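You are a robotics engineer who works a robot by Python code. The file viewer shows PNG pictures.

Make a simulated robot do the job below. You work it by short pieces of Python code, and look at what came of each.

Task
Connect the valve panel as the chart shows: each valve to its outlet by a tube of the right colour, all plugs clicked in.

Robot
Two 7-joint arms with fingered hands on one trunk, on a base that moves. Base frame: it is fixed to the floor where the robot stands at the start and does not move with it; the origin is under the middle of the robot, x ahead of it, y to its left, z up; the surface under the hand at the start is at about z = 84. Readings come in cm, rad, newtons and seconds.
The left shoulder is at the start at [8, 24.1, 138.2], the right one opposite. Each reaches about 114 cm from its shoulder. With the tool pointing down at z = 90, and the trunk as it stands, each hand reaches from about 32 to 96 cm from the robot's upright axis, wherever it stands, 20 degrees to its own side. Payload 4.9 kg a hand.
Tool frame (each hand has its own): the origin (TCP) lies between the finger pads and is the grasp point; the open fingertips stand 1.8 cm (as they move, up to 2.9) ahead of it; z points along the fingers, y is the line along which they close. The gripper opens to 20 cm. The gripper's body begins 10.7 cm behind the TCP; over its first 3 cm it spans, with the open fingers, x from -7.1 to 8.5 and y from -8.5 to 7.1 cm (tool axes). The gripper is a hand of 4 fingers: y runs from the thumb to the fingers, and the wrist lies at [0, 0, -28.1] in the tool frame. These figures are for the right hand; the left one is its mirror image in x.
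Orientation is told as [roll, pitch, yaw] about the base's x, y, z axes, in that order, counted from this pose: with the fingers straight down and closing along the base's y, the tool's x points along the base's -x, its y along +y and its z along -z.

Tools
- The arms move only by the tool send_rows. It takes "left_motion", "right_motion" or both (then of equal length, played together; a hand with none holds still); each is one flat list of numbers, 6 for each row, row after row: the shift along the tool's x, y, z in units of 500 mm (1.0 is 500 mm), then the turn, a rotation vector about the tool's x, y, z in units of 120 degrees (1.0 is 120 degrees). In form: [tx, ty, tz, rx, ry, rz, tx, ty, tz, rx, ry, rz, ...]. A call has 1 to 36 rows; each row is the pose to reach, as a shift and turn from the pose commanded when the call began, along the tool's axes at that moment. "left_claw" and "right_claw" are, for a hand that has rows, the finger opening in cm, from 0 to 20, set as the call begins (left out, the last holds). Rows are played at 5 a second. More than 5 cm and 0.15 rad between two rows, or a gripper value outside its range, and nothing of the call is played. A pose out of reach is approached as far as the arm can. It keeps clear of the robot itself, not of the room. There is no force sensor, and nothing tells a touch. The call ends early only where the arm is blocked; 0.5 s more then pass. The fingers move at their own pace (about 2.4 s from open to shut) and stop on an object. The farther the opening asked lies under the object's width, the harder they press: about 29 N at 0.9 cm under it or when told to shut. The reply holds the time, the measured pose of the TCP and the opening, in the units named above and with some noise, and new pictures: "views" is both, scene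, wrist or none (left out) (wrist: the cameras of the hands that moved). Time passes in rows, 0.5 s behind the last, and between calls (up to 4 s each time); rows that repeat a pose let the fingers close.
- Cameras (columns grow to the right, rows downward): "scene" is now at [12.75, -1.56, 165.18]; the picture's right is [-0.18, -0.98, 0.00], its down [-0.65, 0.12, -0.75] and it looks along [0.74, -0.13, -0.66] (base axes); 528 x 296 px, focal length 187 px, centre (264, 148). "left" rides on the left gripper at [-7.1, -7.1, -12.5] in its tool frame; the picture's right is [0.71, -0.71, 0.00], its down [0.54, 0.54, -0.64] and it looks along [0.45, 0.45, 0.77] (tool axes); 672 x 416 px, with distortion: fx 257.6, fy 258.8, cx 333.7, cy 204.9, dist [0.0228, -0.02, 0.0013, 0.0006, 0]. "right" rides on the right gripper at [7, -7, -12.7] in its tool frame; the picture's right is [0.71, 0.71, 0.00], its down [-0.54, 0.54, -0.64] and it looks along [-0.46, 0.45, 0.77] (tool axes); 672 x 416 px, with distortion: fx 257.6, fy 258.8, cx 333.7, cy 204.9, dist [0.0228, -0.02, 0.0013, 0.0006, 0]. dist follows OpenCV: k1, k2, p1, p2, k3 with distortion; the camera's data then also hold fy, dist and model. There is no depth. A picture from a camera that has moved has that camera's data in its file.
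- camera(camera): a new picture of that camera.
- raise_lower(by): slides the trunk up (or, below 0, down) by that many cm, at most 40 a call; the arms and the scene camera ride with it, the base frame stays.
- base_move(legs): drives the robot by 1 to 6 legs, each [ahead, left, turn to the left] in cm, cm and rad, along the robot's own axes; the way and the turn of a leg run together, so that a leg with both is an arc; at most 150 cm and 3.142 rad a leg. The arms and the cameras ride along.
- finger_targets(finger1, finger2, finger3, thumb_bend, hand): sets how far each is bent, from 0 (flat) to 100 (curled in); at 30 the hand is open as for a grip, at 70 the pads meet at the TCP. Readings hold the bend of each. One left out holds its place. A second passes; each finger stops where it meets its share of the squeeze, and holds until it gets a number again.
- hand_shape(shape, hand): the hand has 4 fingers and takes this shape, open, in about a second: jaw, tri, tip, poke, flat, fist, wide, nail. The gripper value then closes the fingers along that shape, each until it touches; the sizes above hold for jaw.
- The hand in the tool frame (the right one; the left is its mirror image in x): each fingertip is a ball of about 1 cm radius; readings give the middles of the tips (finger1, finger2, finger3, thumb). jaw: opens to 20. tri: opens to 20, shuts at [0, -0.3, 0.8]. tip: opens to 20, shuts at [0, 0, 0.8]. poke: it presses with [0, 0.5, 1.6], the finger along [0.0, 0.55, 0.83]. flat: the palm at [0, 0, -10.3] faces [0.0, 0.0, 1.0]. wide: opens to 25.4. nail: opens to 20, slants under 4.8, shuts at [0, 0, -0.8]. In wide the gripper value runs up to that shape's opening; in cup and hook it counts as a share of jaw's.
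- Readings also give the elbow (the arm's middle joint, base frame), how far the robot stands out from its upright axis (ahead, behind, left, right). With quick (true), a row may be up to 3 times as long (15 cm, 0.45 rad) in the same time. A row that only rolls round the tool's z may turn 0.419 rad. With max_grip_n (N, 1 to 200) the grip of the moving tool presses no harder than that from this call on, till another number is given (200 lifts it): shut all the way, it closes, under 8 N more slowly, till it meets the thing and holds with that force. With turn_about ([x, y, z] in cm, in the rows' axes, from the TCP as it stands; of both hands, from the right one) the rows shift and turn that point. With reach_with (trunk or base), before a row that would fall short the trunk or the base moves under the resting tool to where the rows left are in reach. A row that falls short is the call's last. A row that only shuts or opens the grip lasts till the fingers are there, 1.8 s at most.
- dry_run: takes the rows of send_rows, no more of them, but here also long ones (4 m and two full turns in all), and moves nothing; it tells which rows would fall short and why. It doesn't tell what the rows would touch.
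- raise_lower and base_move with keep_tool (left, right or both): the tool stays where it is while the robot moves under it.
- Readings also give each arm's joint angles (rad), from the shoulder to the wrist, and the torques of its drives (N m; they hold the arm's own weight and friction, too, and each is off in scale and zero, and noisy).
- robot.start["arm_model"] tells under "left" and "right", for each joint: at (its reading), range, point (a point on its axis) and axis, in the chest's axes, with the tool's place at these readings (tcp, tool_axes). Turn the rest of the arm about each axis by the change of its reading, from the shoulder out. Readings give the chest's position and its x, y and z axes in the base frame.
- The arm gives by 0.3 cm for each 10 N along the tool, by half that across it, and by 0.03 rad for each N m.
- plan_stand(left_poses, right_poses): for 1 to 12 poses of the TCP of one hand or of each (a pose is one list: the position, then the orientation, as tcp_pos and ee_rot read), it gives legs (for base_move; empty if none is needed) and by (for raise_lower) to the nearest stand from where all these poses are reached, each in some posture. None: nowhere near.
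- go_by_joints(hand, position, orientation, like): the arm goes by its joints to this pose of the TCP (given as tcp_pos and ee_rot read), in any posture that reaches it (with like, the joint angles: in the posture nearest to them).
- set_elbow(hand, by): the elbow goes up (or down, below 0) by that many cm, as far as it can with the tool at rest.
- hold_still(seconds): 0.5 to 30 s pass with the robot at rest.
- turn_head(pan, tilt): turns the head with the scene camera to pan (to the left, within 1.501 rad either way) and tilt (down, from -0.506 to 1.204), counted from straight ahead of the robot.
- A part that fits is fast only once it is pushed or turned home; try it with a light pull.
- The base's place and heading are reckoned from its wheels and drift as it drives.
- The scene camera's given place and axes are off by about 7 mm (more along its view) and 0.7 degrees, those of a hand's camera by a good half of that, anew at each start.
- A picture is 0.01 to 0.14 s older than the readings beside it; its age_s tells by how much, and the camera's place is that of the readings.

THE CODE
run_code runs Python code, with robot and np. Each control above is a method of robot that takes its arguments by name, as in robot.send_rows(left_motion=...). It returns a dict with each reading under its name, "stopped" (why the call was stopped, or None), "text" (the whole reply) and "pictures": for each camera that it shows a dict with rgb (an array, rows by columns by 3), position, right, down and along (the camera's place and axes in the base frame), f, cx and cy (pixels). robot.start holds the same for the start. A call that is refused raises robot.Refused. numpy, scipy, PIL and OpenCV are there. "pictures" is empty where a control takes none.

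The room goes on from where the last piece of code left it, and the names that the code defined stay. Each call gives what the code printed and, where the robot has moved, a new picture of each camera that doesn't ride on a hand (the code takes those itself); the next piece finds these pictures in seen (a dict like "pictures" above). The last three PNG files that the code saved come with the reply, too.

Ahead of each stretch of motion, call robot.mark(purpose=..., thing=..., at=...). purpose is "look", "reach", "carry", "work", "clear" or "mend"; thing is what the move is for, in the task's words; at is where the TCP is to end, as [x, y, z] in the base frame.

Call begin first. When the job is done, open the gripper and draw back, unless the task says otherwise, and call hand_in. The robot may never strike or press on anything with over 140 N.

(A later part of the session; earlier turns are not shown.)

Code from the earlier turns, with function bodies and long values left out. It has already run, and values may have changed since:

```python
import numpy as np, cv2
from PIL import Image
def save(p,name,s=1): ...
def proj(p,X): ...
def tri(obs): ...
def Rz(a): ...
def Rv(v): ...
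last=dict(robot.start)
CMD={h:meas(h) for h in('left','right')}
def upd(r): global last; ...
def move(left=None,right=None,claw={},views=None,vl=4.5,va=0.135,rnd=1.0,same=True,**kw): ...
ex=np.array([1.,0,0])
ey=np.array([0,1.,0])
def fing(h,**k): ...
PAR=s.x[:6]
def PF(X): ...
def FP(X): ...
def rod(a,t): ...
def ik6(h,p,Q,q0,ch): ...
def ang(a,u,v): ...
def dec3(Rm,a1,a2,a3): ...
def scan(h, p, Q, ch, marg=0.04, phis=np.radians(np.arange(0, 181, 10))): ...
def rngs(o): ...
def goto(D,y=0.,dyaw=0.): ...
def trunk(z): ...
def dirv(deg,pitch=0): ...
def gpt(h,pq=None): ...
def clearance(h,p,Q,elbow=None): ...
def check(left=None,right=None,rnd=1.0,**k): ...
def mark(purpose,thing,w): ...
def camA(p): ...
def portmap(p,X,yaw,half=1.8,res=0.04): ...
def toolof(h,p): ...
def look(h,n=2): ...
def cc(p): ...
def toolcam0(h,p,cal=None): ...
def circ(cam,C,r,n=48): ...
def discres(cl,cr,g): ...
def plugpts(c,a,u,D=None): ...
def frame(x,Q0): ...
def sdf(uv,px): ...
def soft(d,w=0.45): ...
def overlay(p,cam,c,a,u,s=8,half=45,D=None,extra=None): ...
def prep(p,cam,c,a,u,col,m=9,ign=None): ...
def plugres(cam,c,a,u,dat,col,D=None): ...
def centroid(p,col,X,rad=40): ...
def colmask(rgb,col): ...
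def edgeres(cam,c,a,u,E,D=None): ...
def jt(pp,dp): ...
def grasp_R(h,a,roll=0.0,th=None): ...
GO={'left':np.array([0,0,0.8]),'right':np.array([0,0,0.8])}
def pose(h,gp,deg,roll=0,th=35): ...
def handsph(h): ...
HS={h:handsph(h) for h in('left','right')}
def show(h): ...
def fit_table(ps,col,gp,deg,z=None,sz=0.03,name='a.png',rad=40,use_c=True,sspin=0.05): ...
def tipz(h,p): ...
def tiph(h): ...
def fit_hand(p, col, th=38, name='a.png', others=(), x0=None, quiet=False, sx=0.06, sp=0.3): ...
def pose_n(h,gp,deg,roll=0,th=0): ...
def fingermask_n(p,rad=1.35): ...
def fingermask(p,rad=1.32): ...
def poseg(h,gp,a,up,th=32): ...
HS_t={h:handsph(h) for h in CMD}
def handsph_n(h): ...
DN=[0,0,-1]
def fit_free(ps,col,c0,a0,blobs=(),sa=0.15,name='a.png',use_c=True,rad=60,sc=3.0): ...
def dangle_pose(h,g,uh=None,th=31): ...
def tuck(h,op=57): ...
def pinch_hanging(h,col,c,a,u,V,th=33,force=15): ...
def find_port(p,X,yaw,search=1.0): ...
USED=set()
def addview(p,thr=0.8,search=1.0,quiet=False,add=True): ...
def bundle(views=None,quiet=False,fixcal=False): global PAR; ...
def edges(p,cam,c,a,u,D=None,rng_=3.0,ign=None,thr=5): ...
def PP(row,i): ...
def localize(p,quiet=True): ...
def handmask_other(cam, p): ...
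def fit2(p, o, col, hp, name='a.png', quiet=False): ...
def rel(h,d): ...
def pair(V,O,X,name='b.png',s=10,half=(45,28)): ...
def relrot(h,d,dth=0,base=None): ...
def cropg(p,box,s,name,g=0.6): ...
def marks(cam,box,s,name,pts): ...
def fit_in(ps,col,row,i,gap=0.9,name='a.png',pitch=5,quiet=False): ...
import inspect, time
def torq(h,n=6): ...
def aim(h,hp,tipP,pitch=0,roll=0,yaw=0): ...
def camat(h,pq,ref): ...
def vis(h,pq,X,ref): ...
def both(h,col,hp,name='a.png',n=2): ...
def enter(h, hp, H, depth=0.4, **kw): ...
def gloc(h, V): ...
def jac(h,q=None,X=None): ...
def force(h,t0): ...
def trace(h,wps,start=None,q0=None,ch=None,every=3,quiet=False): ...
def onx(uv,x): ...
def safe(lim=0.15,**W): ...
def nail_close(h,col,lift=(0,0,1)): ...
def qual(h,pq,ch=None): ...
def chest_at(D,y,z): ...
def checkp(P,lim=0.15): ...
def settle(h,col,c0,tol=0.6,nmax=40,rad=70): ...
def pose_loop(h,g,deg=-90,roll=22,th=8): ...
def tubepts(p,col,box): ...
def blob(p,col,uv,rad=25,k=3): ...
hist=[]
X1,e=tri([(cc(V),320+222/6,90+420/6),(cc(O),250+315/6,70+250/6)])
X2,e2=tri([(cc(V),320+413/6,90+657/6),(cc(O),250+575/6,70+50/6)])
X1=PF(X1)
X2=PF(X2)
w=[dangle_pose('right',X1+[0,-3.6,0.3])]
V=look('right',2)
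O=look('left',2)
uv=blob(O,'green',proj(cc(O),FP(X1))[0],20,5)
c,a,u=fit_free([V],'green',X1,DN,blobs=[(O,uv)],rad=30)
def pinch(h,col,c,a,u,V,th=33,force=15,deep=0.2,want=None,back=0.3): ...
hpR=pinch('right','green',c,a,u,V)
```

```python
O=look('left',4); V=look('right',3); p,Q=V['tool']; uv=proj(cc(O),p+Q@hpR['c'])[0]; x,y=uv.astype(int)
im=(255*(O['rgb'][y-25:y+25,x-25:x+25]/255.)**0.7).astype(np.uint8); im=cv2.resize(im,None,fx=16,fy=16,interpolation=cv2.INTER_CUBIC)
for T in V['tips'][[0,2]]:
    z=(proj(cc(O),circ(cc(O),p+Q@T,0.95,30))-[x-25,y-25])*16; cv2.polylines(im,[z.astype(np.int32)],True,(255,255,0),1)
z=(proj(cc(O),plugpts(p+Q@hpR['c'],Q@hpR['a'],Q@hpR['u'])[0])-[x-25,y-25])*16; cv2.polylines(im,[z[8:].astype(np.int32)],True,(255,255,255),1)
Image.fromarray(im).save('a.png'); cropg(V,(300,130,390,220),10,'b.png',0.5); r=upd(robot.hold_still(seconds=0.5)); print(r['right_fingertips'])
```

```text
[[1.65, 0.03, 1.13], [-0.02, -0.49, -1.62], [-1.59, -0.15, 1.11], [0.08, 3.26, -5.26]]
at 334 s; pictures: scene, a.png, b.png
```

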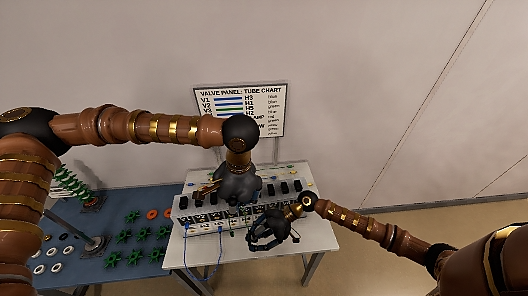

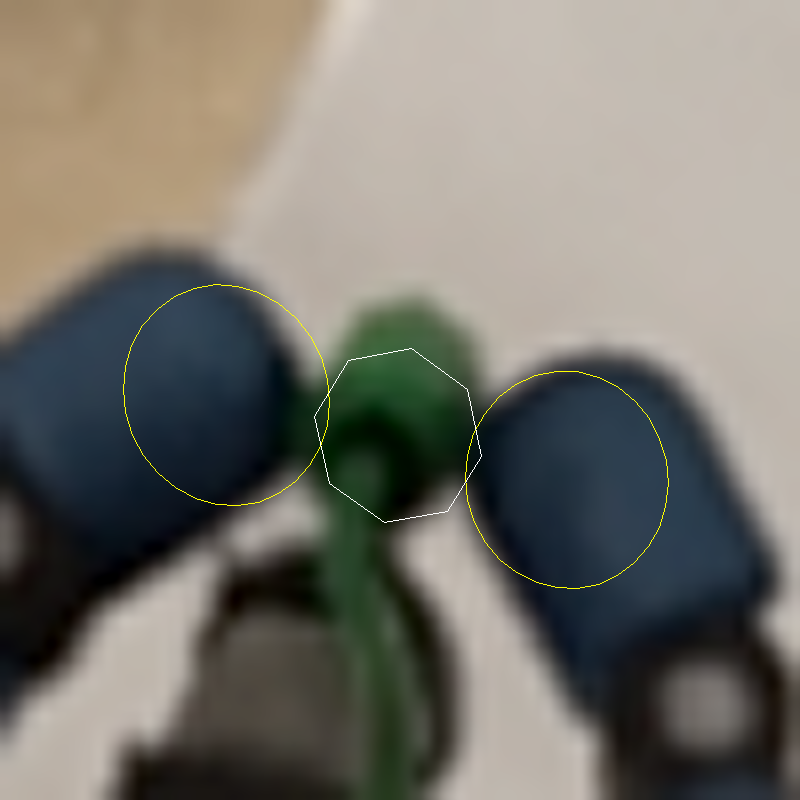

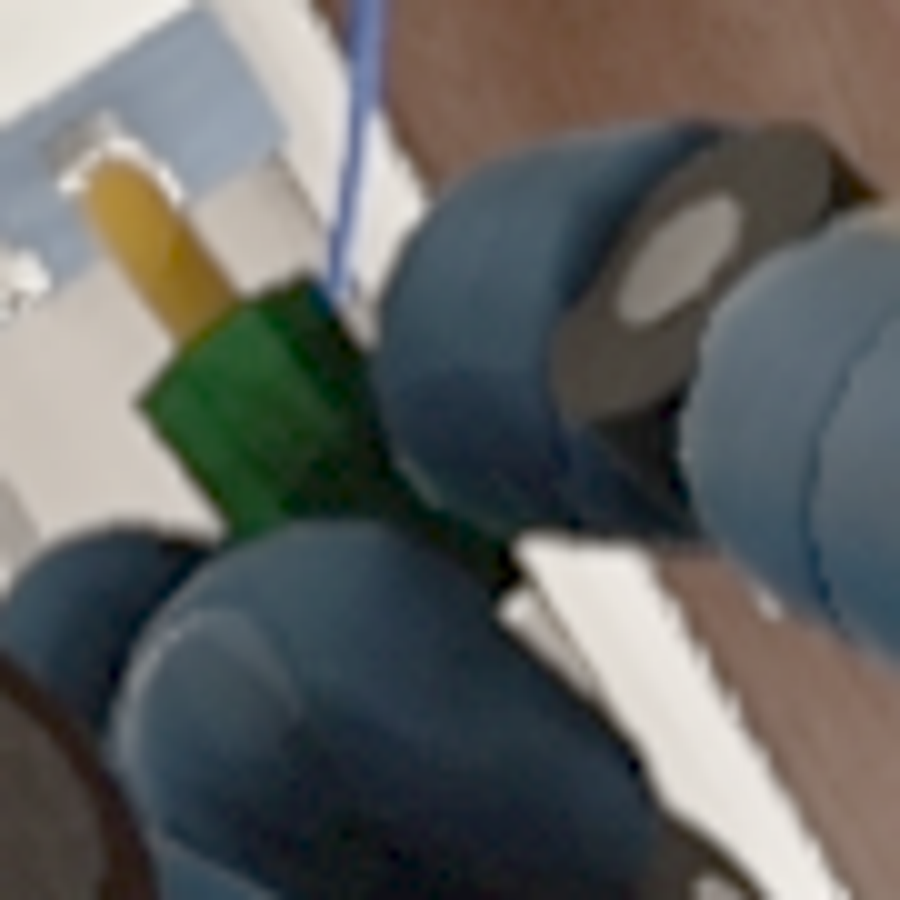

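```python
H=PP(0,4); res=[]
pqR=aim('right',hpR,H+[-1.5,0,0])
def blocked(camP,X,hh,pq,HSx,marg=0.15):
    # least clearance of the sight line to the other hand's spheres
    C=PF(pq[0]+HSx[:,:3]@pq[1].T); d=X-camP; L=np.linalg.norm(d); d=d/L; t=np.clip((C-camP)@d,0,L); return (np.linalg.norm(camP+t[:,None]*d-C,axis=1)-HSx[:,3]).min()
def closedHS(h):
    S=HS_t[h].copy(); m=(np.abs(S[:,1])<0.01)&(S[:,2]>-11.6); S[m,0]-=np.sign(S[m,0])*1.25*(S[m,2]+11.5)/12.3; return S
def viewscore(o,pq,ref,X,h,pqh):
    c=camat(o,pq,ref); cp=PF(c['position']); Xs=np.array([X,X+[-0.9,0,0]]); uv=proj(c,np.array([FP(x) for x in Xs]))
    ring=np.vstack([uv+r*np.array(d) for r in(8,) for d in((1,0),(-1,0),(0,1),(0,-1))]+[uv])
    if fingermask(ref,1.4)(ring).any() or uv.min()<25 or uv[:,0].max()>645 or uv[:,1].max()>285: return None
    return min(blocked(cp,x,h,pqh,closedHS(h)) for x in Xs),np.linalg.norm(cp-X),cp,uv[0]
for gx in(-10,-13,-16):
  for gy in(17,20):
    for gz in(98,103,108):
      for d in(-20,0,30,60):
        for th in(8,25):
          pq=pose('left',(gx,gy,gz),d,0,th); s=viewscore('left',pq,O,H+[-1.6,0,0],'right',pqR)
          if s and s[0]>-0.2 and min(clearance('left',*pq).values())>1.5: res.append((round(s[0],2),round(s[1]),(gx,gy,gz),d,th,s[3].round(),round(np.linalg.norm(np.array([gx,gy,gz])-H-[-5,0,0]))))
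res.sort(key=lambda r:-r[0]); [print(r) for r in res[:25]]
V=look('right',3); h2=fit_hand(V,'green',33,name='b.png',sp=0.08)
```

```text
(np.float64(1.34), 39, (-10, 17, 108), -20, 8, array([471.,  96.]), 26)
(np.float64(1.31), 41, (-10, 20, 108), -20, 8, array([488., 106.]), 28)
(np.float64(1.29), 35, (-10, 17, 103), -20, 8, array([495., 106.]), 23)
(np.float64(1.26), 41, (-10, 17, 108), 0, 8, array([451., 146.]), 26)
(np.float64(1.26), 37, (-10, 20, 103), -20, 8, array([514., 117.]), 25)
(np.float64(1.24), 32, (-10, 17, 98), -20, 8, array([527., 119.]), 20)
(np.float64(1.24), 40, (-13, 17, 108), -20, 8, array([488.,  72.]), 27)
(np.float64(1.23), 42, (-10, 20, 108), 0, 8, array([461., 159.]), 28)
(np.float64(1.22), 34, (-10, 20, 98), -20, 8, array([548., 131.]), 22)
(np.float64(1.21), 41, (-13, 20, 108), -20, 8, array([505.,  83.]), 29)
(np.float64(1.2), 37, (-10, 17, 103), 0, 8, array([469., 161.]), 23)
(np.float64(1.2), 41, (-10, 17, 108), -20, 25, array([422., 124.]), 26)
(np.float64(1.18), 39, (-10, 20, 103), 0, 8, array([481., 175.]), 25)
(np.float64(1.18), 36, (-13, 17, 103), -20, 8, array([516.,  78.]), 23)
(np.float64(1.17), 43, (-10, 20, 108), -20, 25, array([437., 132.]), 28)
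(np.float64(1.16), 41, (-13, 17, 108), 0, 8, array([470., 130.]), 27)
(np.float64(1.15), 38, (-13, 20, 103), -20, 8, array([535.,  91.]), 26)
(np.float64(1.14), 33, (-10, 17, 98), 0, 8, array([494., 180.]), 20)
(np.float64(1.14), 37, (-10, 17, 103), -20, 25, array([445., 127.]), 23)
(np.float64(1.14), 40, (-16, 17, 108), -20, 8, array([506.,  45.]), 28)
(np.float64(1.13), 43, (-13, 20, 108), 0, 8, array([480., 144.]), 29)
(np.float64(1.12), 35, (-10, 20, 98), 0, 8, array([505., 196.]), 22)
(np.float64(1.11), 39, (-10, 20, 103), -20, 25, array([462., 136.]), 25)
(np.float64(1.11), 42, (-16, 20, 108), -20, 8, array([524.,  57.]), 30)
(np.float64(1.1), 32, (-13, 17, 98), -20, 8, array([553.,  88.]), 21)
right c [ 0.12 -0.17  1.48] tip [ 0.14 -2.39  3.01] theta 34.5 yaw -0.5 spin -17 pinch behind/above 0.3 0.25 rms 0.15 n 97 sd [0.04 0.03 0.09] [0.7 1.3]
at 334 s; pictures: b.png
```

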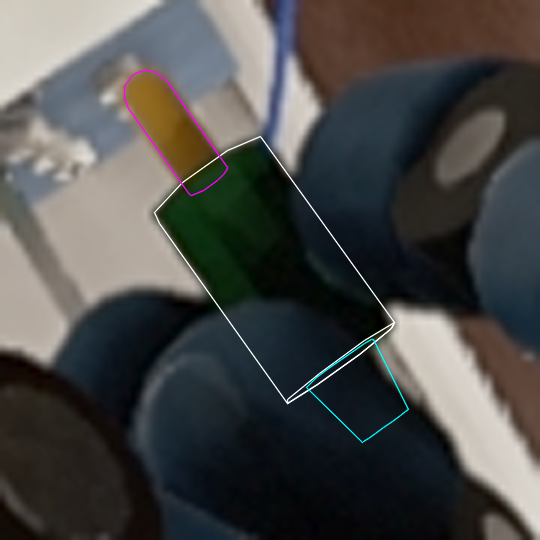

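```python
hpR=h2; res=[]
for gx in(-11,-14,-17):
  for gy in(8,12,16):
    for gz in(108,111):
      for d in(30,50,70,90):
        for th in(-10,8):
          pq=pose('left',(gx,gy,gz),d,0,th); s=viewscore('left',pq,O,H+[-1.6,0,0],'right',pqR)
          if s and s[0]>-0.2 and min(clearance('left',*pq).values())>1.5:
              A=pq[0]+HS['left'][:,:3]@pq[1].T;B=pqR[0]+HS['right'][:,:3]@pqR[1].T
              gap=(np.linalg.norm(A[:,None]-B[None],axis=2)-HS['left'][:,3][:,None]-HS['right'][:,3][None]).min()
              if gap>2: res.append((round(float(s[0]),2),round(s[1]),(gx,gy,gz),d,th,s[3].round().tolist(),round(np.linalg.norm(np.array([gx,gy,gz])-H-[-5,0,0])),round(float(gap),1),round(float(qual('left',pq)),2)))
res.sort(key=lambda r:-r[0]); [print(r) for r in res[:25]]
```

```text
(1.29, 39, (-11, 8, 111), 30, -10, [443.0, 104.0], 24, 2.4, 0.36)
(1.25, 41, (-11, 12, 111), 30, -10, [442.0, 131.0], 26, 5.4, 0.33)
(1.21, 38, (-11, 12, 108), 30, -10, [446.0, 144.0], 23, 4.3, 0.35)
(1.21, 43, (-11, 16, 111), 30, -10, [442.0, 155.0], 28, 8.8, 0.31)
(1.18, 42, (-11, 12, 111), 30, 8, [401.0, 159.0], 26, 3.6, 0.17)
(1.17, 41, (-11, 16, 108), 30, -10, [445.0, 167.0], 26, 7.5, 0.34)
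(1.16, 40, (-11, 8, 111), 50, -10, [417.0, 128.0], 24, 2.4, 0.32)
(1.15, 41, (-14, 12, 111), 30, -10, [466.0, 128.0], 27, 4.2, 0.25)
(1.12, 42, (-11, 12, 111), 50, -10, [409.0, 151.0], 26, 5.0, 0.3)
(1.11, 43, (-14, 16, 111), 30, -10, [464.0, 152.0], 29, 8.0, 0.24)
(1.1, 39, (-14, 12, 108), 30, -10, [471.0, 140.0], 24, 3.6, 0.28)
(1.09, 43, (-14, 12, 111), 30, 8, [420.0, 154.0], 27, 2.7, 0.1)
(1.07, 39, (-11, 12, 108), 50, -10, [410.0, 164.0], 23, 4.4, 0.32)
(1.06, 41, (-14, 16, 108), 30, -10, [468.0, 164.0], 26, 7.5, 0.26)
(1.04, 40, (-11, 8, 111), 70, -10, [389.0, 141.0], 24, 3.1, 0.28)
(1.04, 42, (-17, 12, 111), 30, -10, [491.0, 124.0], 28, 3.8, 0.18)
(1.03, 40, (-14, 12, 108), 30, 8, [427.0, 162.0], 24, 2.3, 0.13)
(1.01, 42, (-14, 12, 111), 50, -10, [429.0, 154.0], 27, 3.5, 0.22)
(1.0, 44, (-17, 16, 111), 30, -10, [487.0, 148.0], 30, 6.9, 0.16)
(0.99, 42, (-11, 12, 111), 70, -10, [375.0, 160.0], 26, 5.3, 0.25)
(0.99, 39, (-17, 12, 108), 30, -10, [497.0, 136.0], 25, 3.2, 0.2)
(0.99, 44, (-17, 12, 111), 30, 8, [439.0, 148.0], 28, 2.5, 0.03)
(0.98, 38, (-11, 8, 108), 70, -10, [389.0, 153.0], 21, 2.4, 0.3)
(0.96, 41, (-11, 8, 111), 90, -10, [361.0, 146.0], 24, 3.1, 0.23)
(0.95, 40, (-14, 12, 108), 50, -10, [431.0, 166.0], 24, 2.9, 0.24)
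at 334 s; pictures: none, as the robot has not moved
```

```python
wl=[pose('left',(-12,10,116),60,0,-4),pose('left',(-11.5,12.5,108.5),50,0,-10)]
wr=[poseg('right',(-13,-2,94),dirv(0,-35),Rv(ex*np.radians(50))@np.array([0.57,0,0.82]),33),aim('right',hpR,H+[-4,0,1.0]),aim('right',hpR,H+[-1.5,0,0])]
trace('right',wr,every=60); trace('left',wl,every=60); safe(left=wl,right=wr)
mark('carry','green tube, plug to H5',wr); move(left=wl,right=wr,vl=2.5,va=0.12)
hp,V,O=both('right','green',hpR); pair(V,O,H+[-2,0,0]); print(H-hp['tipP'],len(V['ports']),len(O['ports']),last['right_fingertips'])
```

```text
0 65 [ 1.27  0.86 -2.03  1.94  1.65 -0.99 -1.41] [ 20 130]
  16 65 [ 0.65  0.86 -2.12  2.03  0.1  -1.55 -1.49] [ 20 125]
right rows 17 max jump 0.13 margin 0.36 bad []
  0 95 [ 0.5   1.66 -1.58  2.28  1.63 -1.61 -0.11] [ 75 125]
  5 95 [ 0.88  1.5  -1.87  2.27  1.46 -1.27 -0.89] [ 50 140]
left rows 6 max jump 0.18 margin 0.22 bad []
left 17 rows {} unreach [] end [ 70 120]
right 17 rows {'panel': 3.7, 'valves': 5.7, 'table': 4.4} unreach [] end [ 30 120]
hands gap 4.8 max grip dist 27.1
right tip [-1.52 -0.19 88.64] yaw -7.1 pitch -4.4 | tool tip [ 0.47 -2.2   3.26] theta 38.6 behind 0.35 rms 0.27 [93, 36]
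[1.52 0.19 0.39] 6 5 [[1.55, 0.14, 1.1], [-0.02, -0.49, -1.62], [-1.46, -0.24, 1.14], [0.08, 3.26, -5.26]]
at 340 s; pictures: scene, a.png, b.png
```

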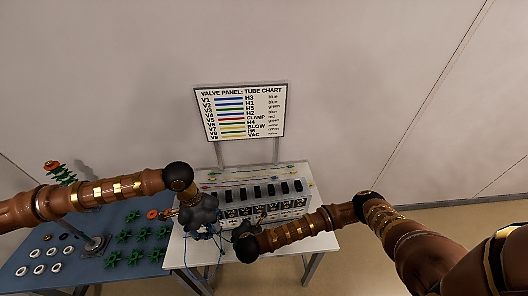

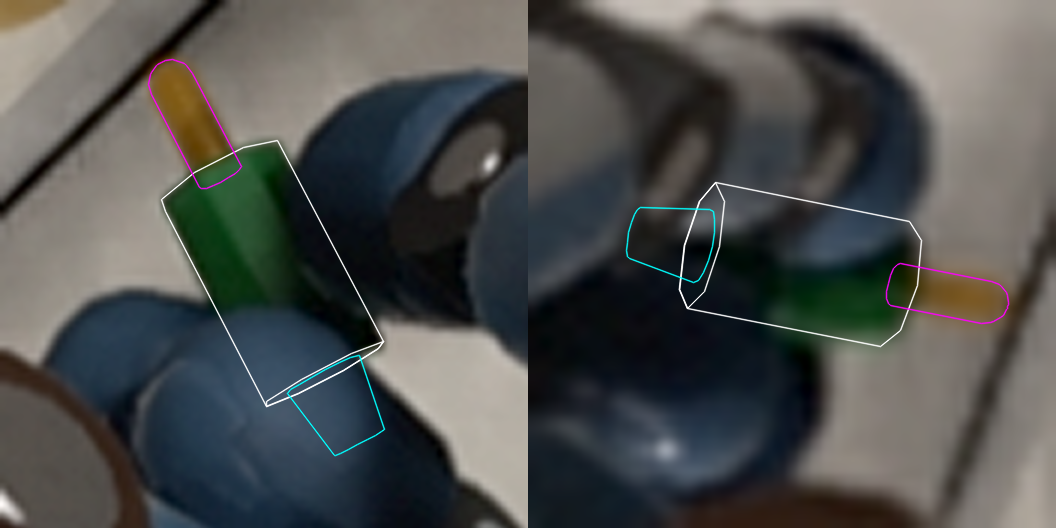

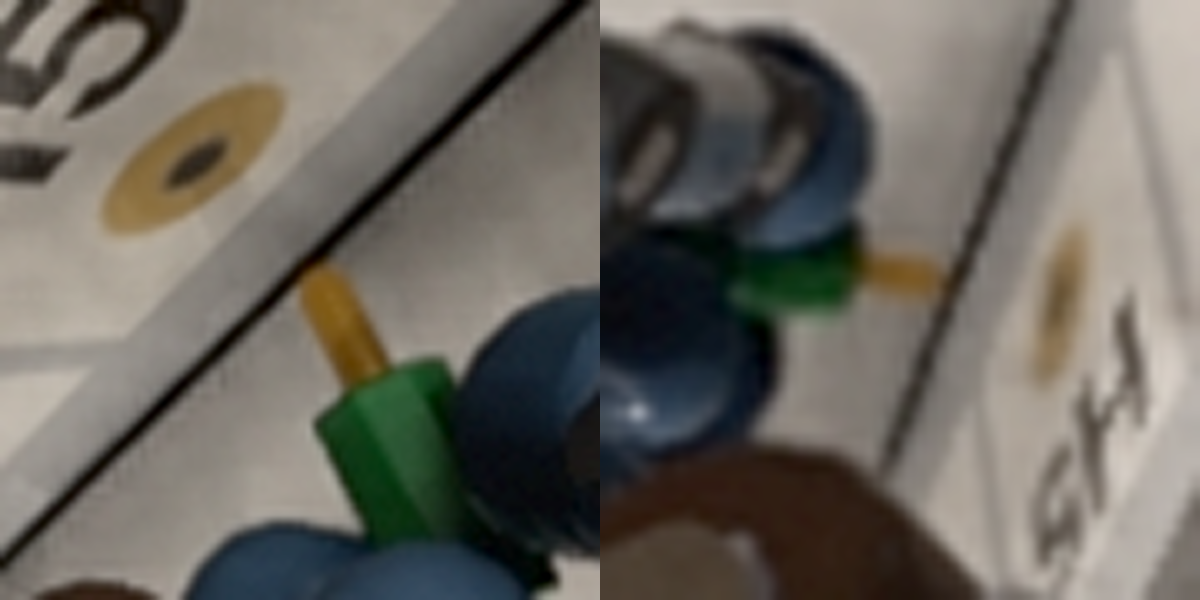

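```python
def correct(h,hp,T,kp=1.0,ky=1.0,base=None):
    p,Q=base or CMD[h]; a=hp['aP']; yaw=np.arctan2(a[1],a[0]); pit=np.arcsin(a[2]); R=Rz(PAR[2])@Rv(ey*pit*kp)@Rz(-yaw*ky)@Rz(-PAR[2])
    Q2=R@Q; return p+Q@hp['tip']+Rz(PAR[2])@(T-hp['tipP'])-Q2@hp['tip'],Q2
w=[correct('right',hp,H+[-0.8,0,0])]; safe(right=w); move(right=w,vl=0.6,va=0.06)
hp,V,O=both('right','green',hp); pair(V,O,H+[-1.5,0,0]); print(H-hp['tipP'],len(V['ports']),len(O['ports']),last['right_fingertips'])
```

```text
right 2 rows {'panel': 2.7, 'table': 4.4} unreach [] end [ 30 120]
hands gap 5.9 max grip dist 23.9
right tip [-0.9  -0.09 88.79] yaw -1.0 pitch -6.1 | tool tip [ 0.54 -1.97  3.39] theta 44.3 behind 0.31 rms 0.26 [88, 39]
[0.9  0.09 0.24] 5 5 [[1.55, 0.14, 1.1], [-0.02, -0.49, -1.62], [-1.46, -0.24, 1.14], [0.08, 3.26, -5.26]]
at 341 s; pictures: scene, a.png, b.png
```

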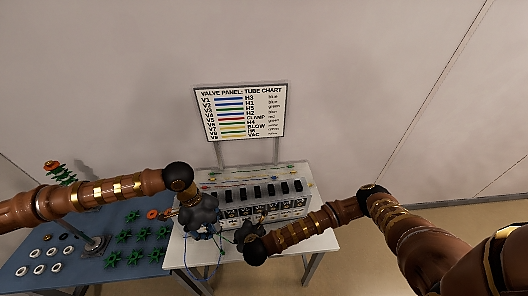

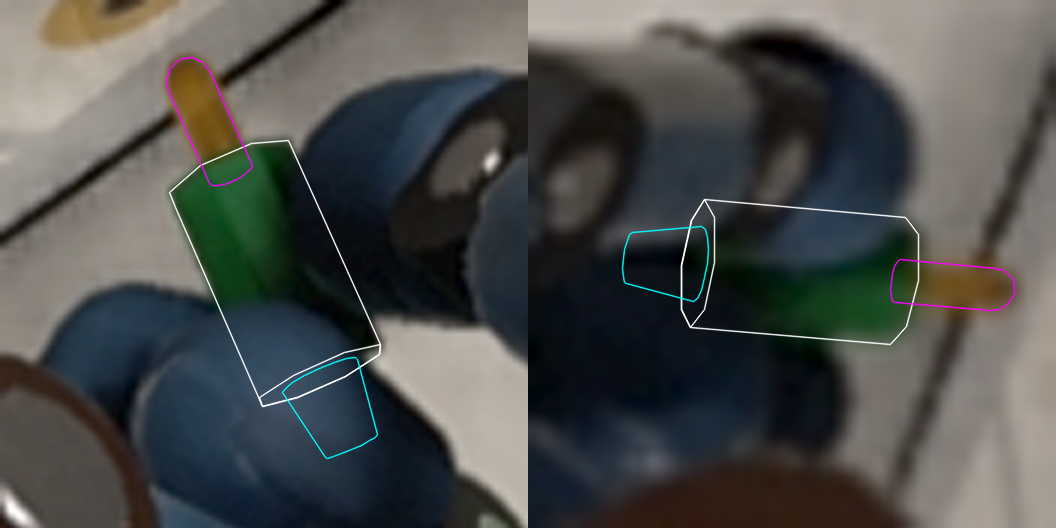

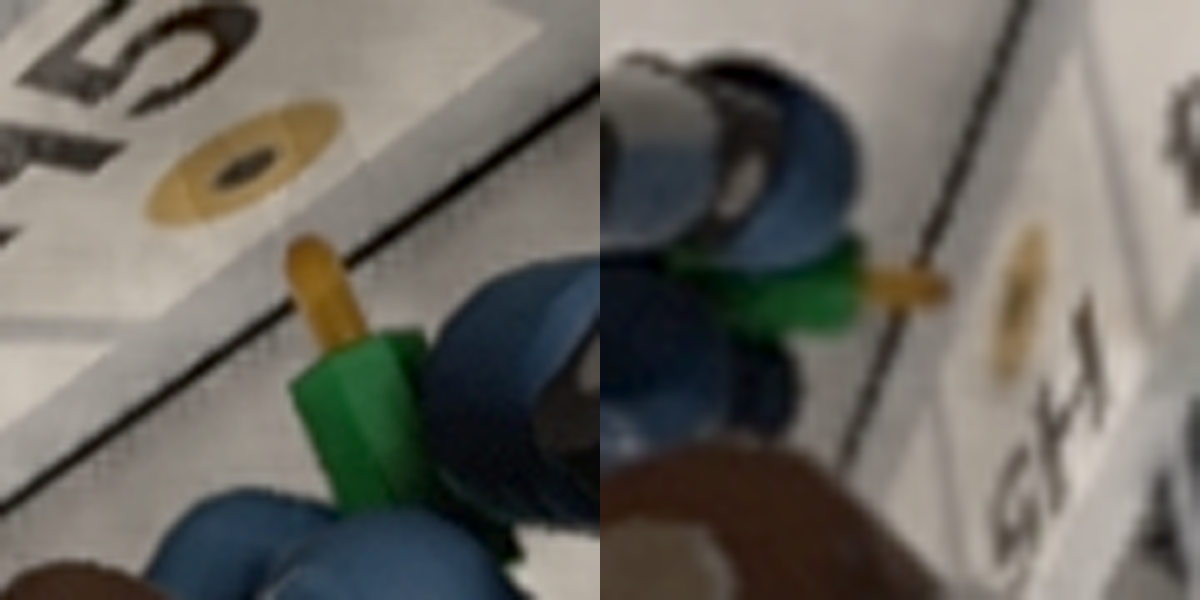

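```python
rest=enter('right',hp,H,0.4)
wl=[pose('left',(-13,13,104.5),50,0,-10)]; safe(left=wl,right=[rel('right',rest+[0.4,0,0])])
move(left=wl,right=[rel('right',rest+[0.4,0,0])],vl=1.5)
V=look('right');O=look('left'); fi=fit_in([V,O],'green',0,4,gap=0.8,pitch=0); pair(V,O,H+[-1.5,0,0]); print(last['right_fingertips'],gpt('right'),gpt('right',CMD['right']))
```

```text
left 1 rows {} unreach [] end [ 50 120]
right 1 rows {'panel': 1.0, 'valves': 4.9, 'table': 4.4} unreach [] end [ 30 120]
hands gap 4.9 max grip dist 22.5
gap 1.06 yaw 0.8 pitch 2.4 rear [-3.56 -0.05 88.87] grip pt [-2.46  0.09 89.51] rms 0.11 [21, 0] shift [0. 0. 0.]
[[1.55, 0.27, 1.08], [0.02, -0.42, -1.48], [-1.33, -0.15, 1.04], [0.0, 3.39, -5.24]] [-2.33  0.15 89.51] [-2.39 -0.06 89.54]
at 344 s; pictures: scene, a.png, b.png
```

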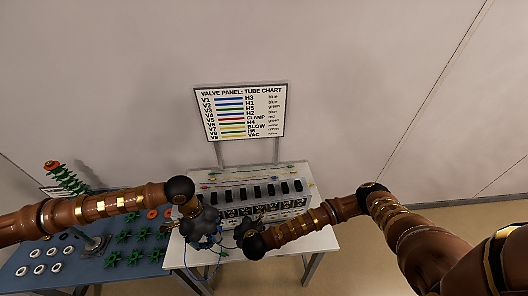

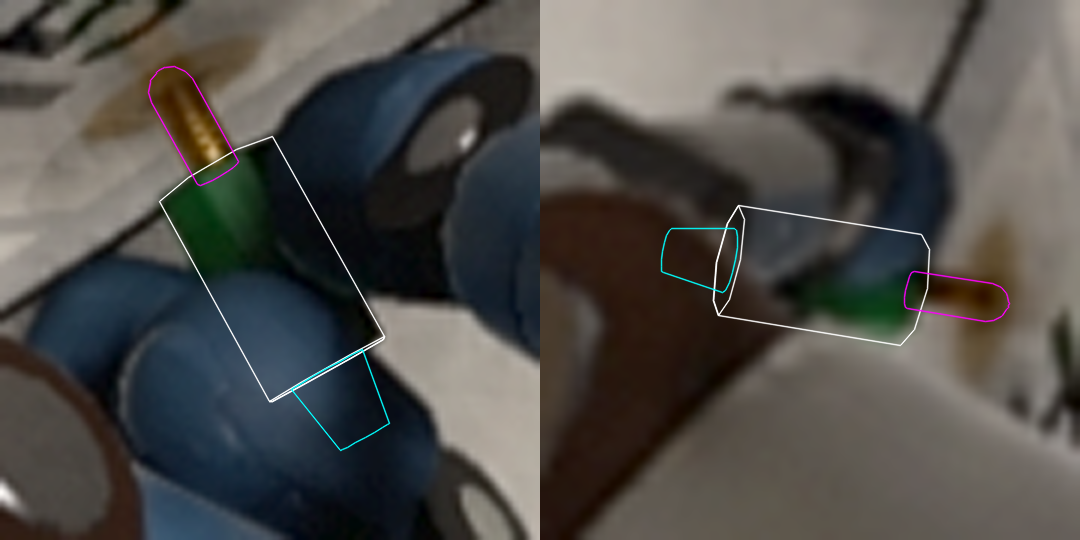

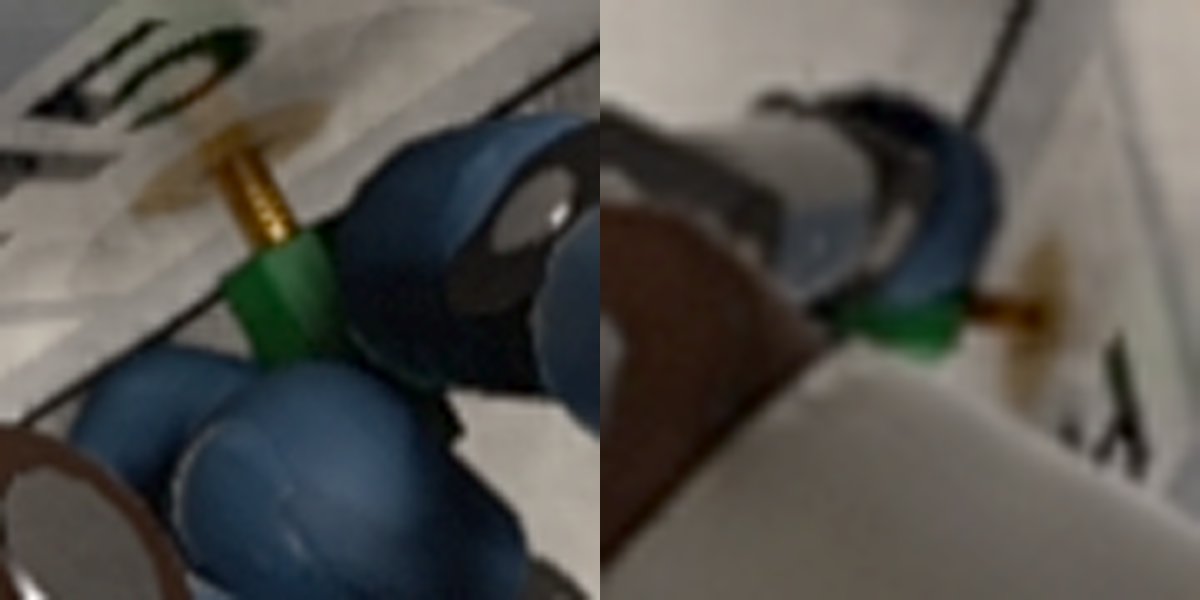

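```python
def behind(h,col,row,i,V,gap=1.05,roll=0,th=33):
    H=PP(row,i); oh='right' if h=='left' else 'left'; off=gpt(h)-gloc(h,V); off=0.5*(off+PF(V['tool'][0]+V['tool'][1]@GO[h])-gloc(h,V))
    w=[pose(h,H+[-(gap+2.5+0.95),0,-0.1]+off,0,roll,th)]; safe(**{h:w})
    mark('work',col+' tube, plug in its port',w); fing(h,finger1=65,finger3=65); move(**{h:w},vl=1.0,va=0.06,max_grip_n=15)
    V=look(h);O=look(oh); fi=fit_in([V,O],col,row,i,gap=gap,pitch=2); pair(V,O,H+[-2,0,0]); return fi,V,O
fi,V,O=behind('right','green',0,4,V)
```

```text
right 2 rows {'panel': 2.2, 'valves': 5.6, 'table': 3.8} unreach [] end [ 30 120]
hands gap 3.9 max grip dist 22.2
right [65.0, 81.0, 65.0, 100.0] [[2.25, -0.06, 0.93], [-0.07, -0.44, -1.6], [-2.24, -0.09, 0.79], [-0.06, 3.26, -5.26]] 5.88
gap 1.03 yaw -1.7 pitch 4.3 rear [-3.52  0.09 88.75] grip pt [-4.41  0.13 89.  ] rms 0.18 [77, 14] shift [-0.01  0.02  0.  ]
at 347 s; pictures: scene, a.png, b.png
```

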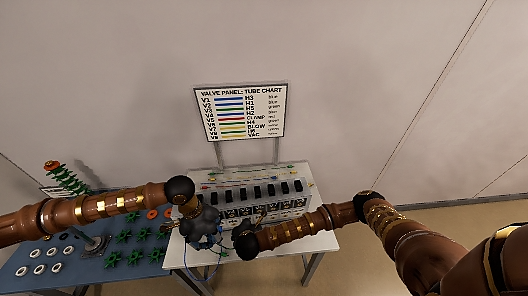

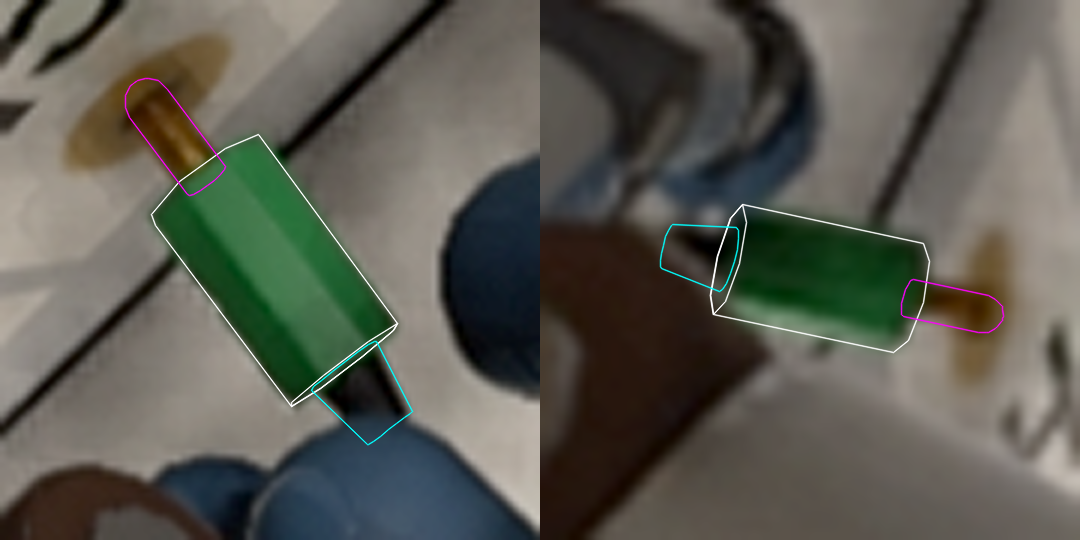

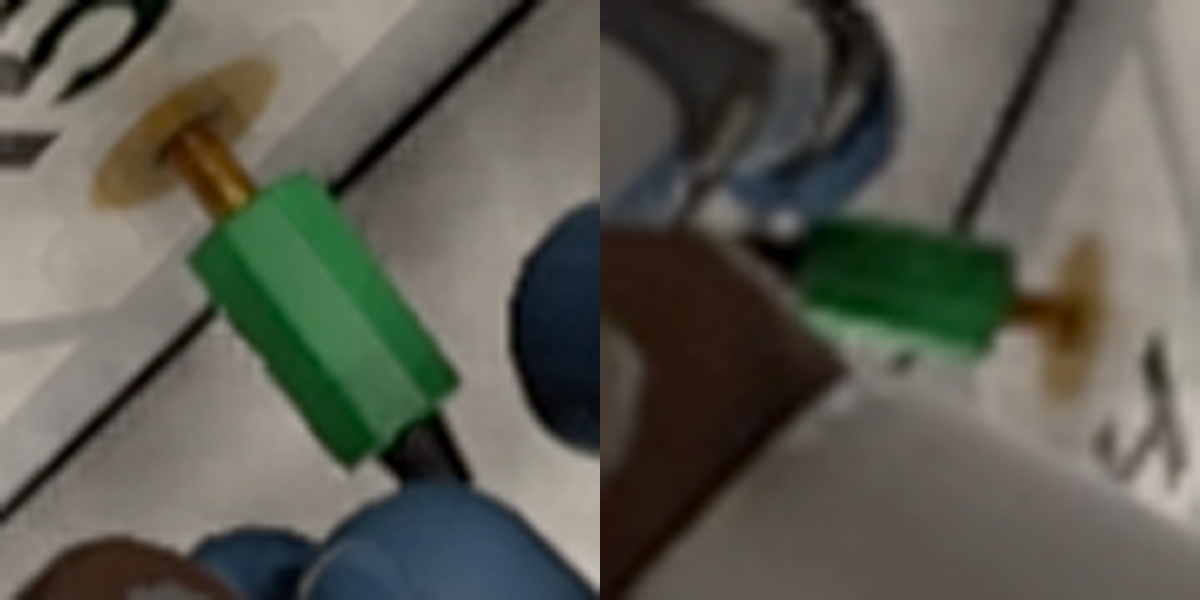

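```python
src=inspect.getsource(fit_in).replace("pr=lambda x:np.r_[(x[0]-gap)/0.8,","pr=lambda x:np.r_[min(x[0]+0.02,0)/0.01,(x[0]-gap)/0.8,")
exec(src)
T0={}
def press(h,col,row,i,fi,xend=-2.35,rise=0.22):
    H=PP(row,i); oh='right' if h=='left' else 'left'; g=fi['gp'].copy(); b=fi['rear']-fi['a']*0.92
    if np.linalg.norm(b-g)>0.22: move(**{h:[rel(h,b-g)]}); g=b
    fing(h,finger1=70,finger3=70); T0[h]=np.array(last[h+'_joint torques']); e=H-g
    w=[rel(h,[0.2,e[1]*0.7,e[2]*0.8]),rel(h,[0.45,e[1],e[2]]),rel(h,[xend-g[0],e[1],e[2]+rise])]
    mark('work',col+' tube, plug in its port',w); move(**{h:w},vl=0.33)
    return seated(h,col,row,i)
def seated(h,col,row,i):
    H=PP(row,i); oh='right' if h=='left' else 'left'
    print('force',force(h,T0[h]),last[h+'_fingertips'][0],last[h+'_fingertips'][2])
    V=look(h);O=look(oh); fi=fit_in([V,O],col,row,i,gap=0.2,pitch=0); pair(V,O,H+[-1.5,0,0]); return fi,V,O
fi,V,O=press('right','green',0,4,fi)
```

```text
right [69.0, 80.0, 69.0, 100.0] [[1.16, 0.02, 0.86], [0.02, -0.43, -1.54], [-1.16, -0.1, 0.89], [0.0, 3.34, -5.24]] 5.59
right off by [-0.07  0.38  0.08] [0.   0.01 0.  ]
force [12.   0.2 -3.4] [1.29, -0.03, 0.96] [-1.28, 0.79, 0.91]
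gap 0.50 yaw -2.0 pitch 1.7 rear [-3.    0.11 88.93] grip pt [-2.91  0.03 89.28] rms 0.13 [42, 11] shift [-0.  0.  0.]
at 351 s; pictures: scene, a.png, b.png
```

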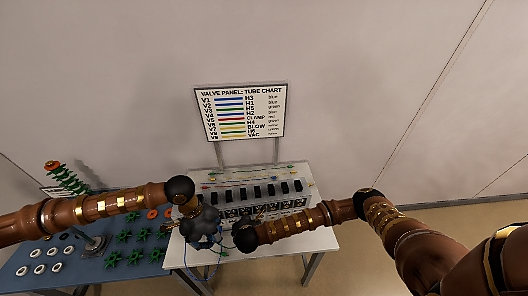

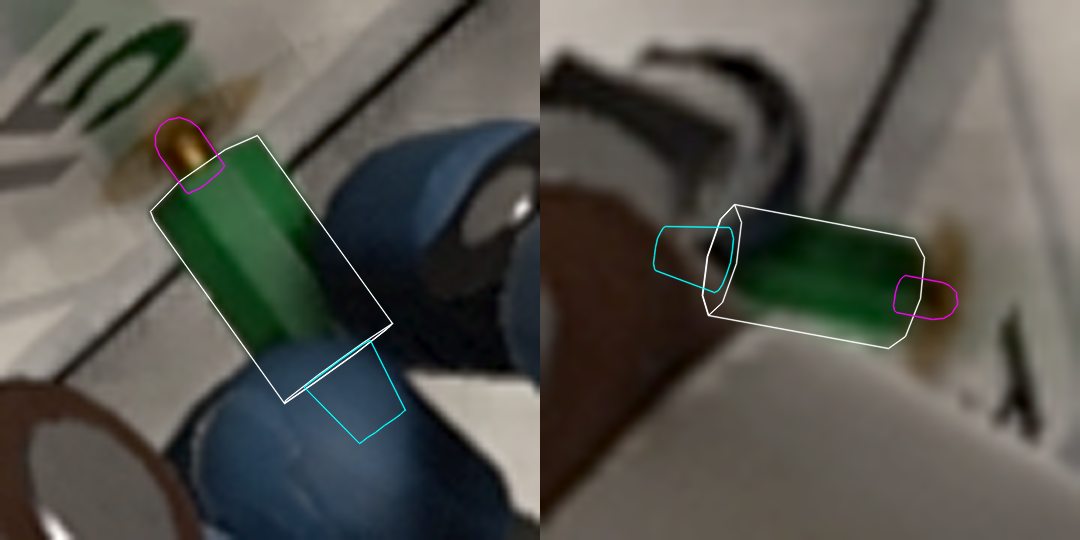

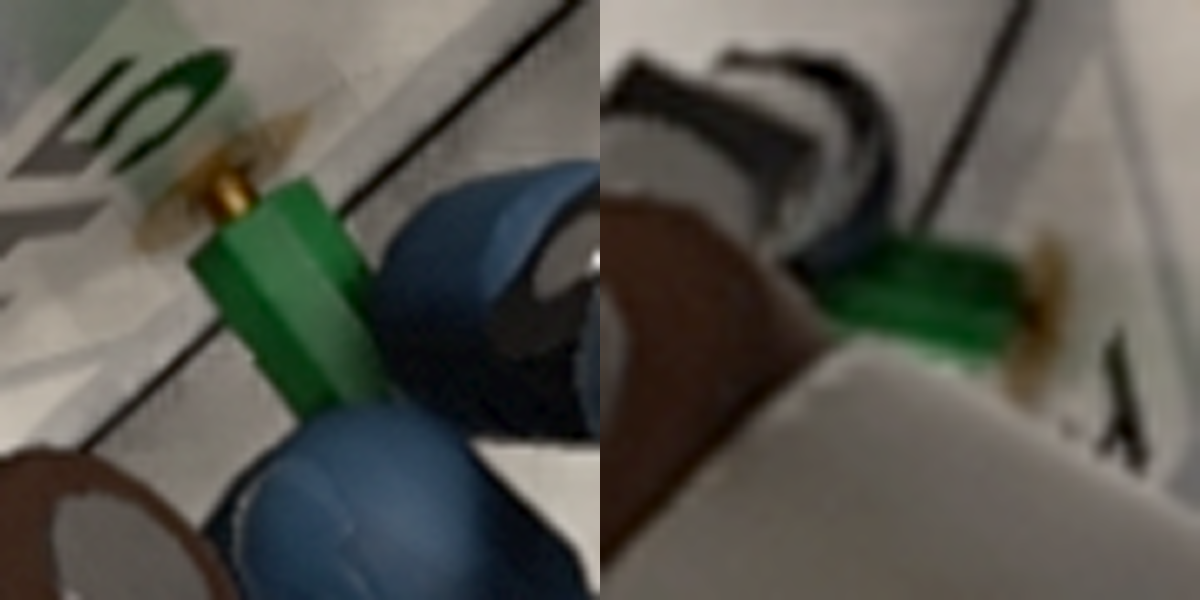

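```python
def reseat(h,col,row,i,fi,lag):
    H=PP(row,i); oh='right' if h=='left' else 'left'
    mark('mend',col+' tube, plug in its port',[CMD[h]])
    gc=gpt(h,CMD[h])+(fi['gp']-gpt(h))   # commanded grip point, tied to the panel
    move(**{h:[rel(h,[-lag,0,0])]},max_grip_n=30); fing(h,finger1=65.5,finger3=65.5)
    b=fi['rear']-fi['a']*0.95; move(**{h:[rel(h,b-gc+[lag,0,0])]},vl=1)
    V=look(h);O=look(oh); return fit_in([V,O],col,row,i,gap=fi['gap'],pitch=1)
def press(h,col,row,i,fi,xend=-2.35,rise=0.25):
    H=PP(row,i); g=fi['gp'].copy(); b=fi['rear']-fi['a']*0.92
    if np.linalg.norm(b-g)>0.22: move(**{h:[rel(h,b-g)]},max_grip_n=30); g=b
    fing(h,finger1=72,finger3=72); T0[h]=np.array(last[h+'_joint torques']); e=H-g
    w=[rel(h,[0.2,e[1]*0.7,e[2]*0.8]),rel(h,[0.45,e[1],e[2]]),rel(h,[xend-g[0],e[1],e[2]+rise])]
    mark('work',col+' tube, plug in its port',w); move(**{h:w},vl=0.33,max_grip_n=30)
    return seated(h,col,row,i)
fi=reseat('right','green',0,4,fi,0.5)
fi,V,O=press('right','green',0,4,fi)
```

```text
right [65.0, 81.0, 65.0, 100.0] [[2.15, -0.03, 0.84], [-0.01, -0.54, -1.61], [-2.19, -0.03, 0.8], [0.09, 3.3, -5.32]] 5.8
gap 0.49 yaw -1.3 pitch 1.8 rear [-2.99  0.05 88.93] grip pt [-3.78  0.29 88.88] rms 0.15 [74, 15] shift [-0.01  0.    0.  ]
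right [69.0, 81.0, 70.0, 100.0] [[1.12, -0.01, 0.82], [-0.01, -0.54, -1.61], [-1.03, -0.12, 0.78], [0.09, 3.3, -5.32]] 5.59
right off by [-0.37  0.49  0.  ] [ 0.    0.01 -0.  ]
force [15.7  2.3  4.6] [1.04, 0.19, 0.64] [-0.96, 0.26, 0.67]
gap 0.06 yaw -0.0 pitch -1.8 rear [-2.55 -0.01 89.1 ] grip pt [-3.02  0.07 89.18] rms 0.13 [61, 12] shift [-0.01  0.   -0.  ]
at 358 s; pictures: scene, a.png, b.png
```

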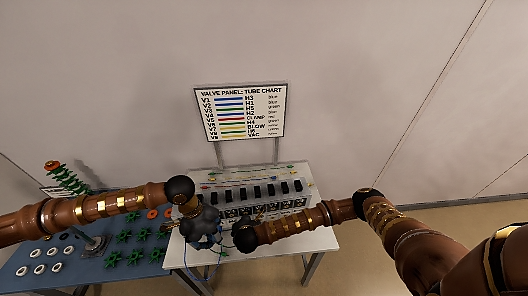

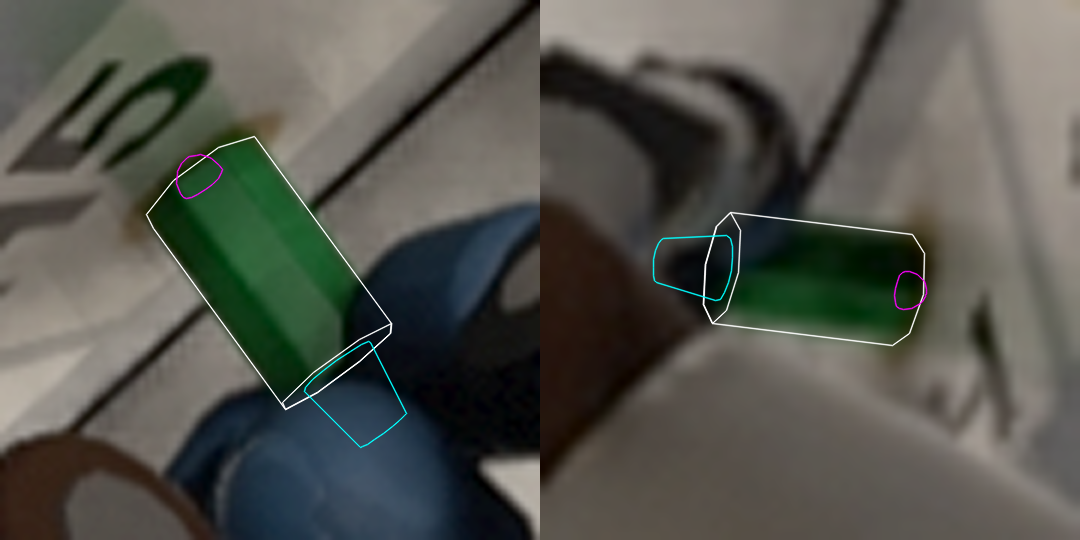

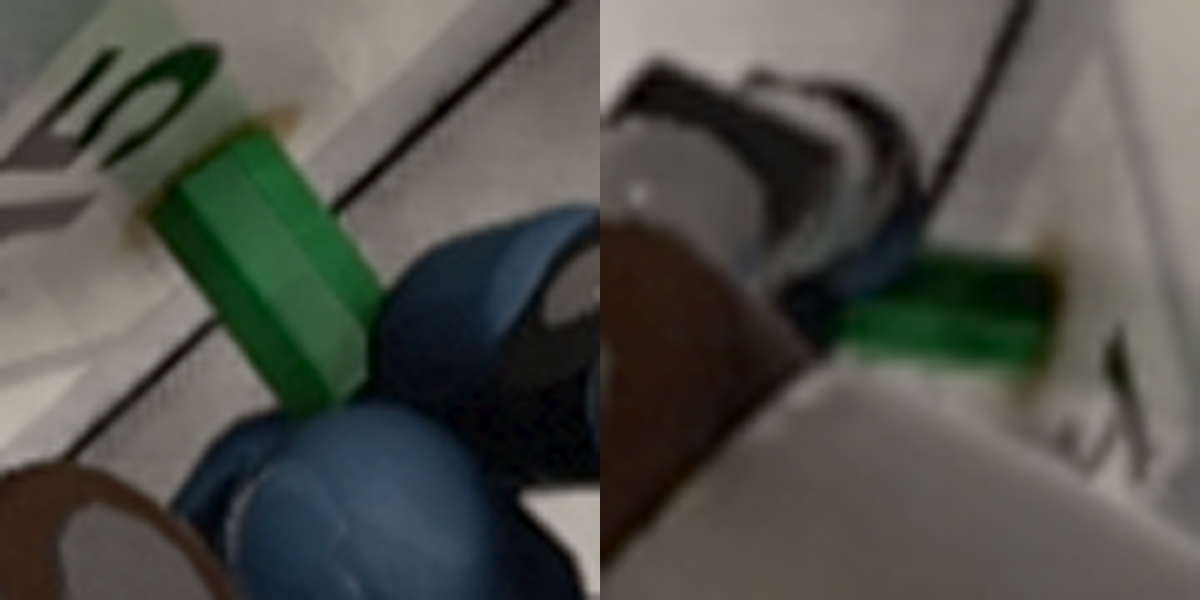

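```python
def pull(h,col,row,i,rise=0.1):
    oh='right' if h=='left' else 'left'; H=PP(row,i)
    move(**{h:[rel(h,[-1.3,0,-rise])]},vl=0.5); print('pull force',force(h,T0[h]))
    V=look(h);O=look(oh); fi=fit_in([V,O],col,row,i,gap=0.05,pitch=0); pair(V,O,H+[-1.5,0,0])
    if fi['gap']<0.16: USED.add((row,i))
    return fi,V,O
fi,V,O=pull('right','green',0,4,0.25)
for g in((-16,6,112),(-15,0,111)):
    print(g,[[round(float(qual('left',pose('left',g,d,r_,th))),2) for th in(-10,10,25)] for d in(0,-35,-70) for r_ in(0,-15)])
save(O,'c.png',2)
```

```text
pull force [ 2.3 -0.1  5.9]
gap 0.02 yaw -0.7 pitch -0.4 rear [-2.52  0.02 89.05] grip pt [-3.65  0.02 88.93] rms 0.22 [66, 12] shift [ 0.   -0.    0.01]
(-16, 6, 112) [[0.29, 0.07, 0.0], [0.23, 0.0, 0.0], [0.3, 0.05, 0.0], [0.35, 0.1, 0.0], [0.27, 0.09, 0.0], [0.21, 0.14, 0.15]]
(-15, 0, 111) [[0.4, 0.18, 0.07], [0.31, 0.09, 0.0], [0.42, 0.16, 0.0], [0.44, 0.18, 0.03], [0.4, 0.18, 0.07], [0.24, 0.23, 0.21]]
at 359 s; pictures: scene, a.png, b.png, c.png
```

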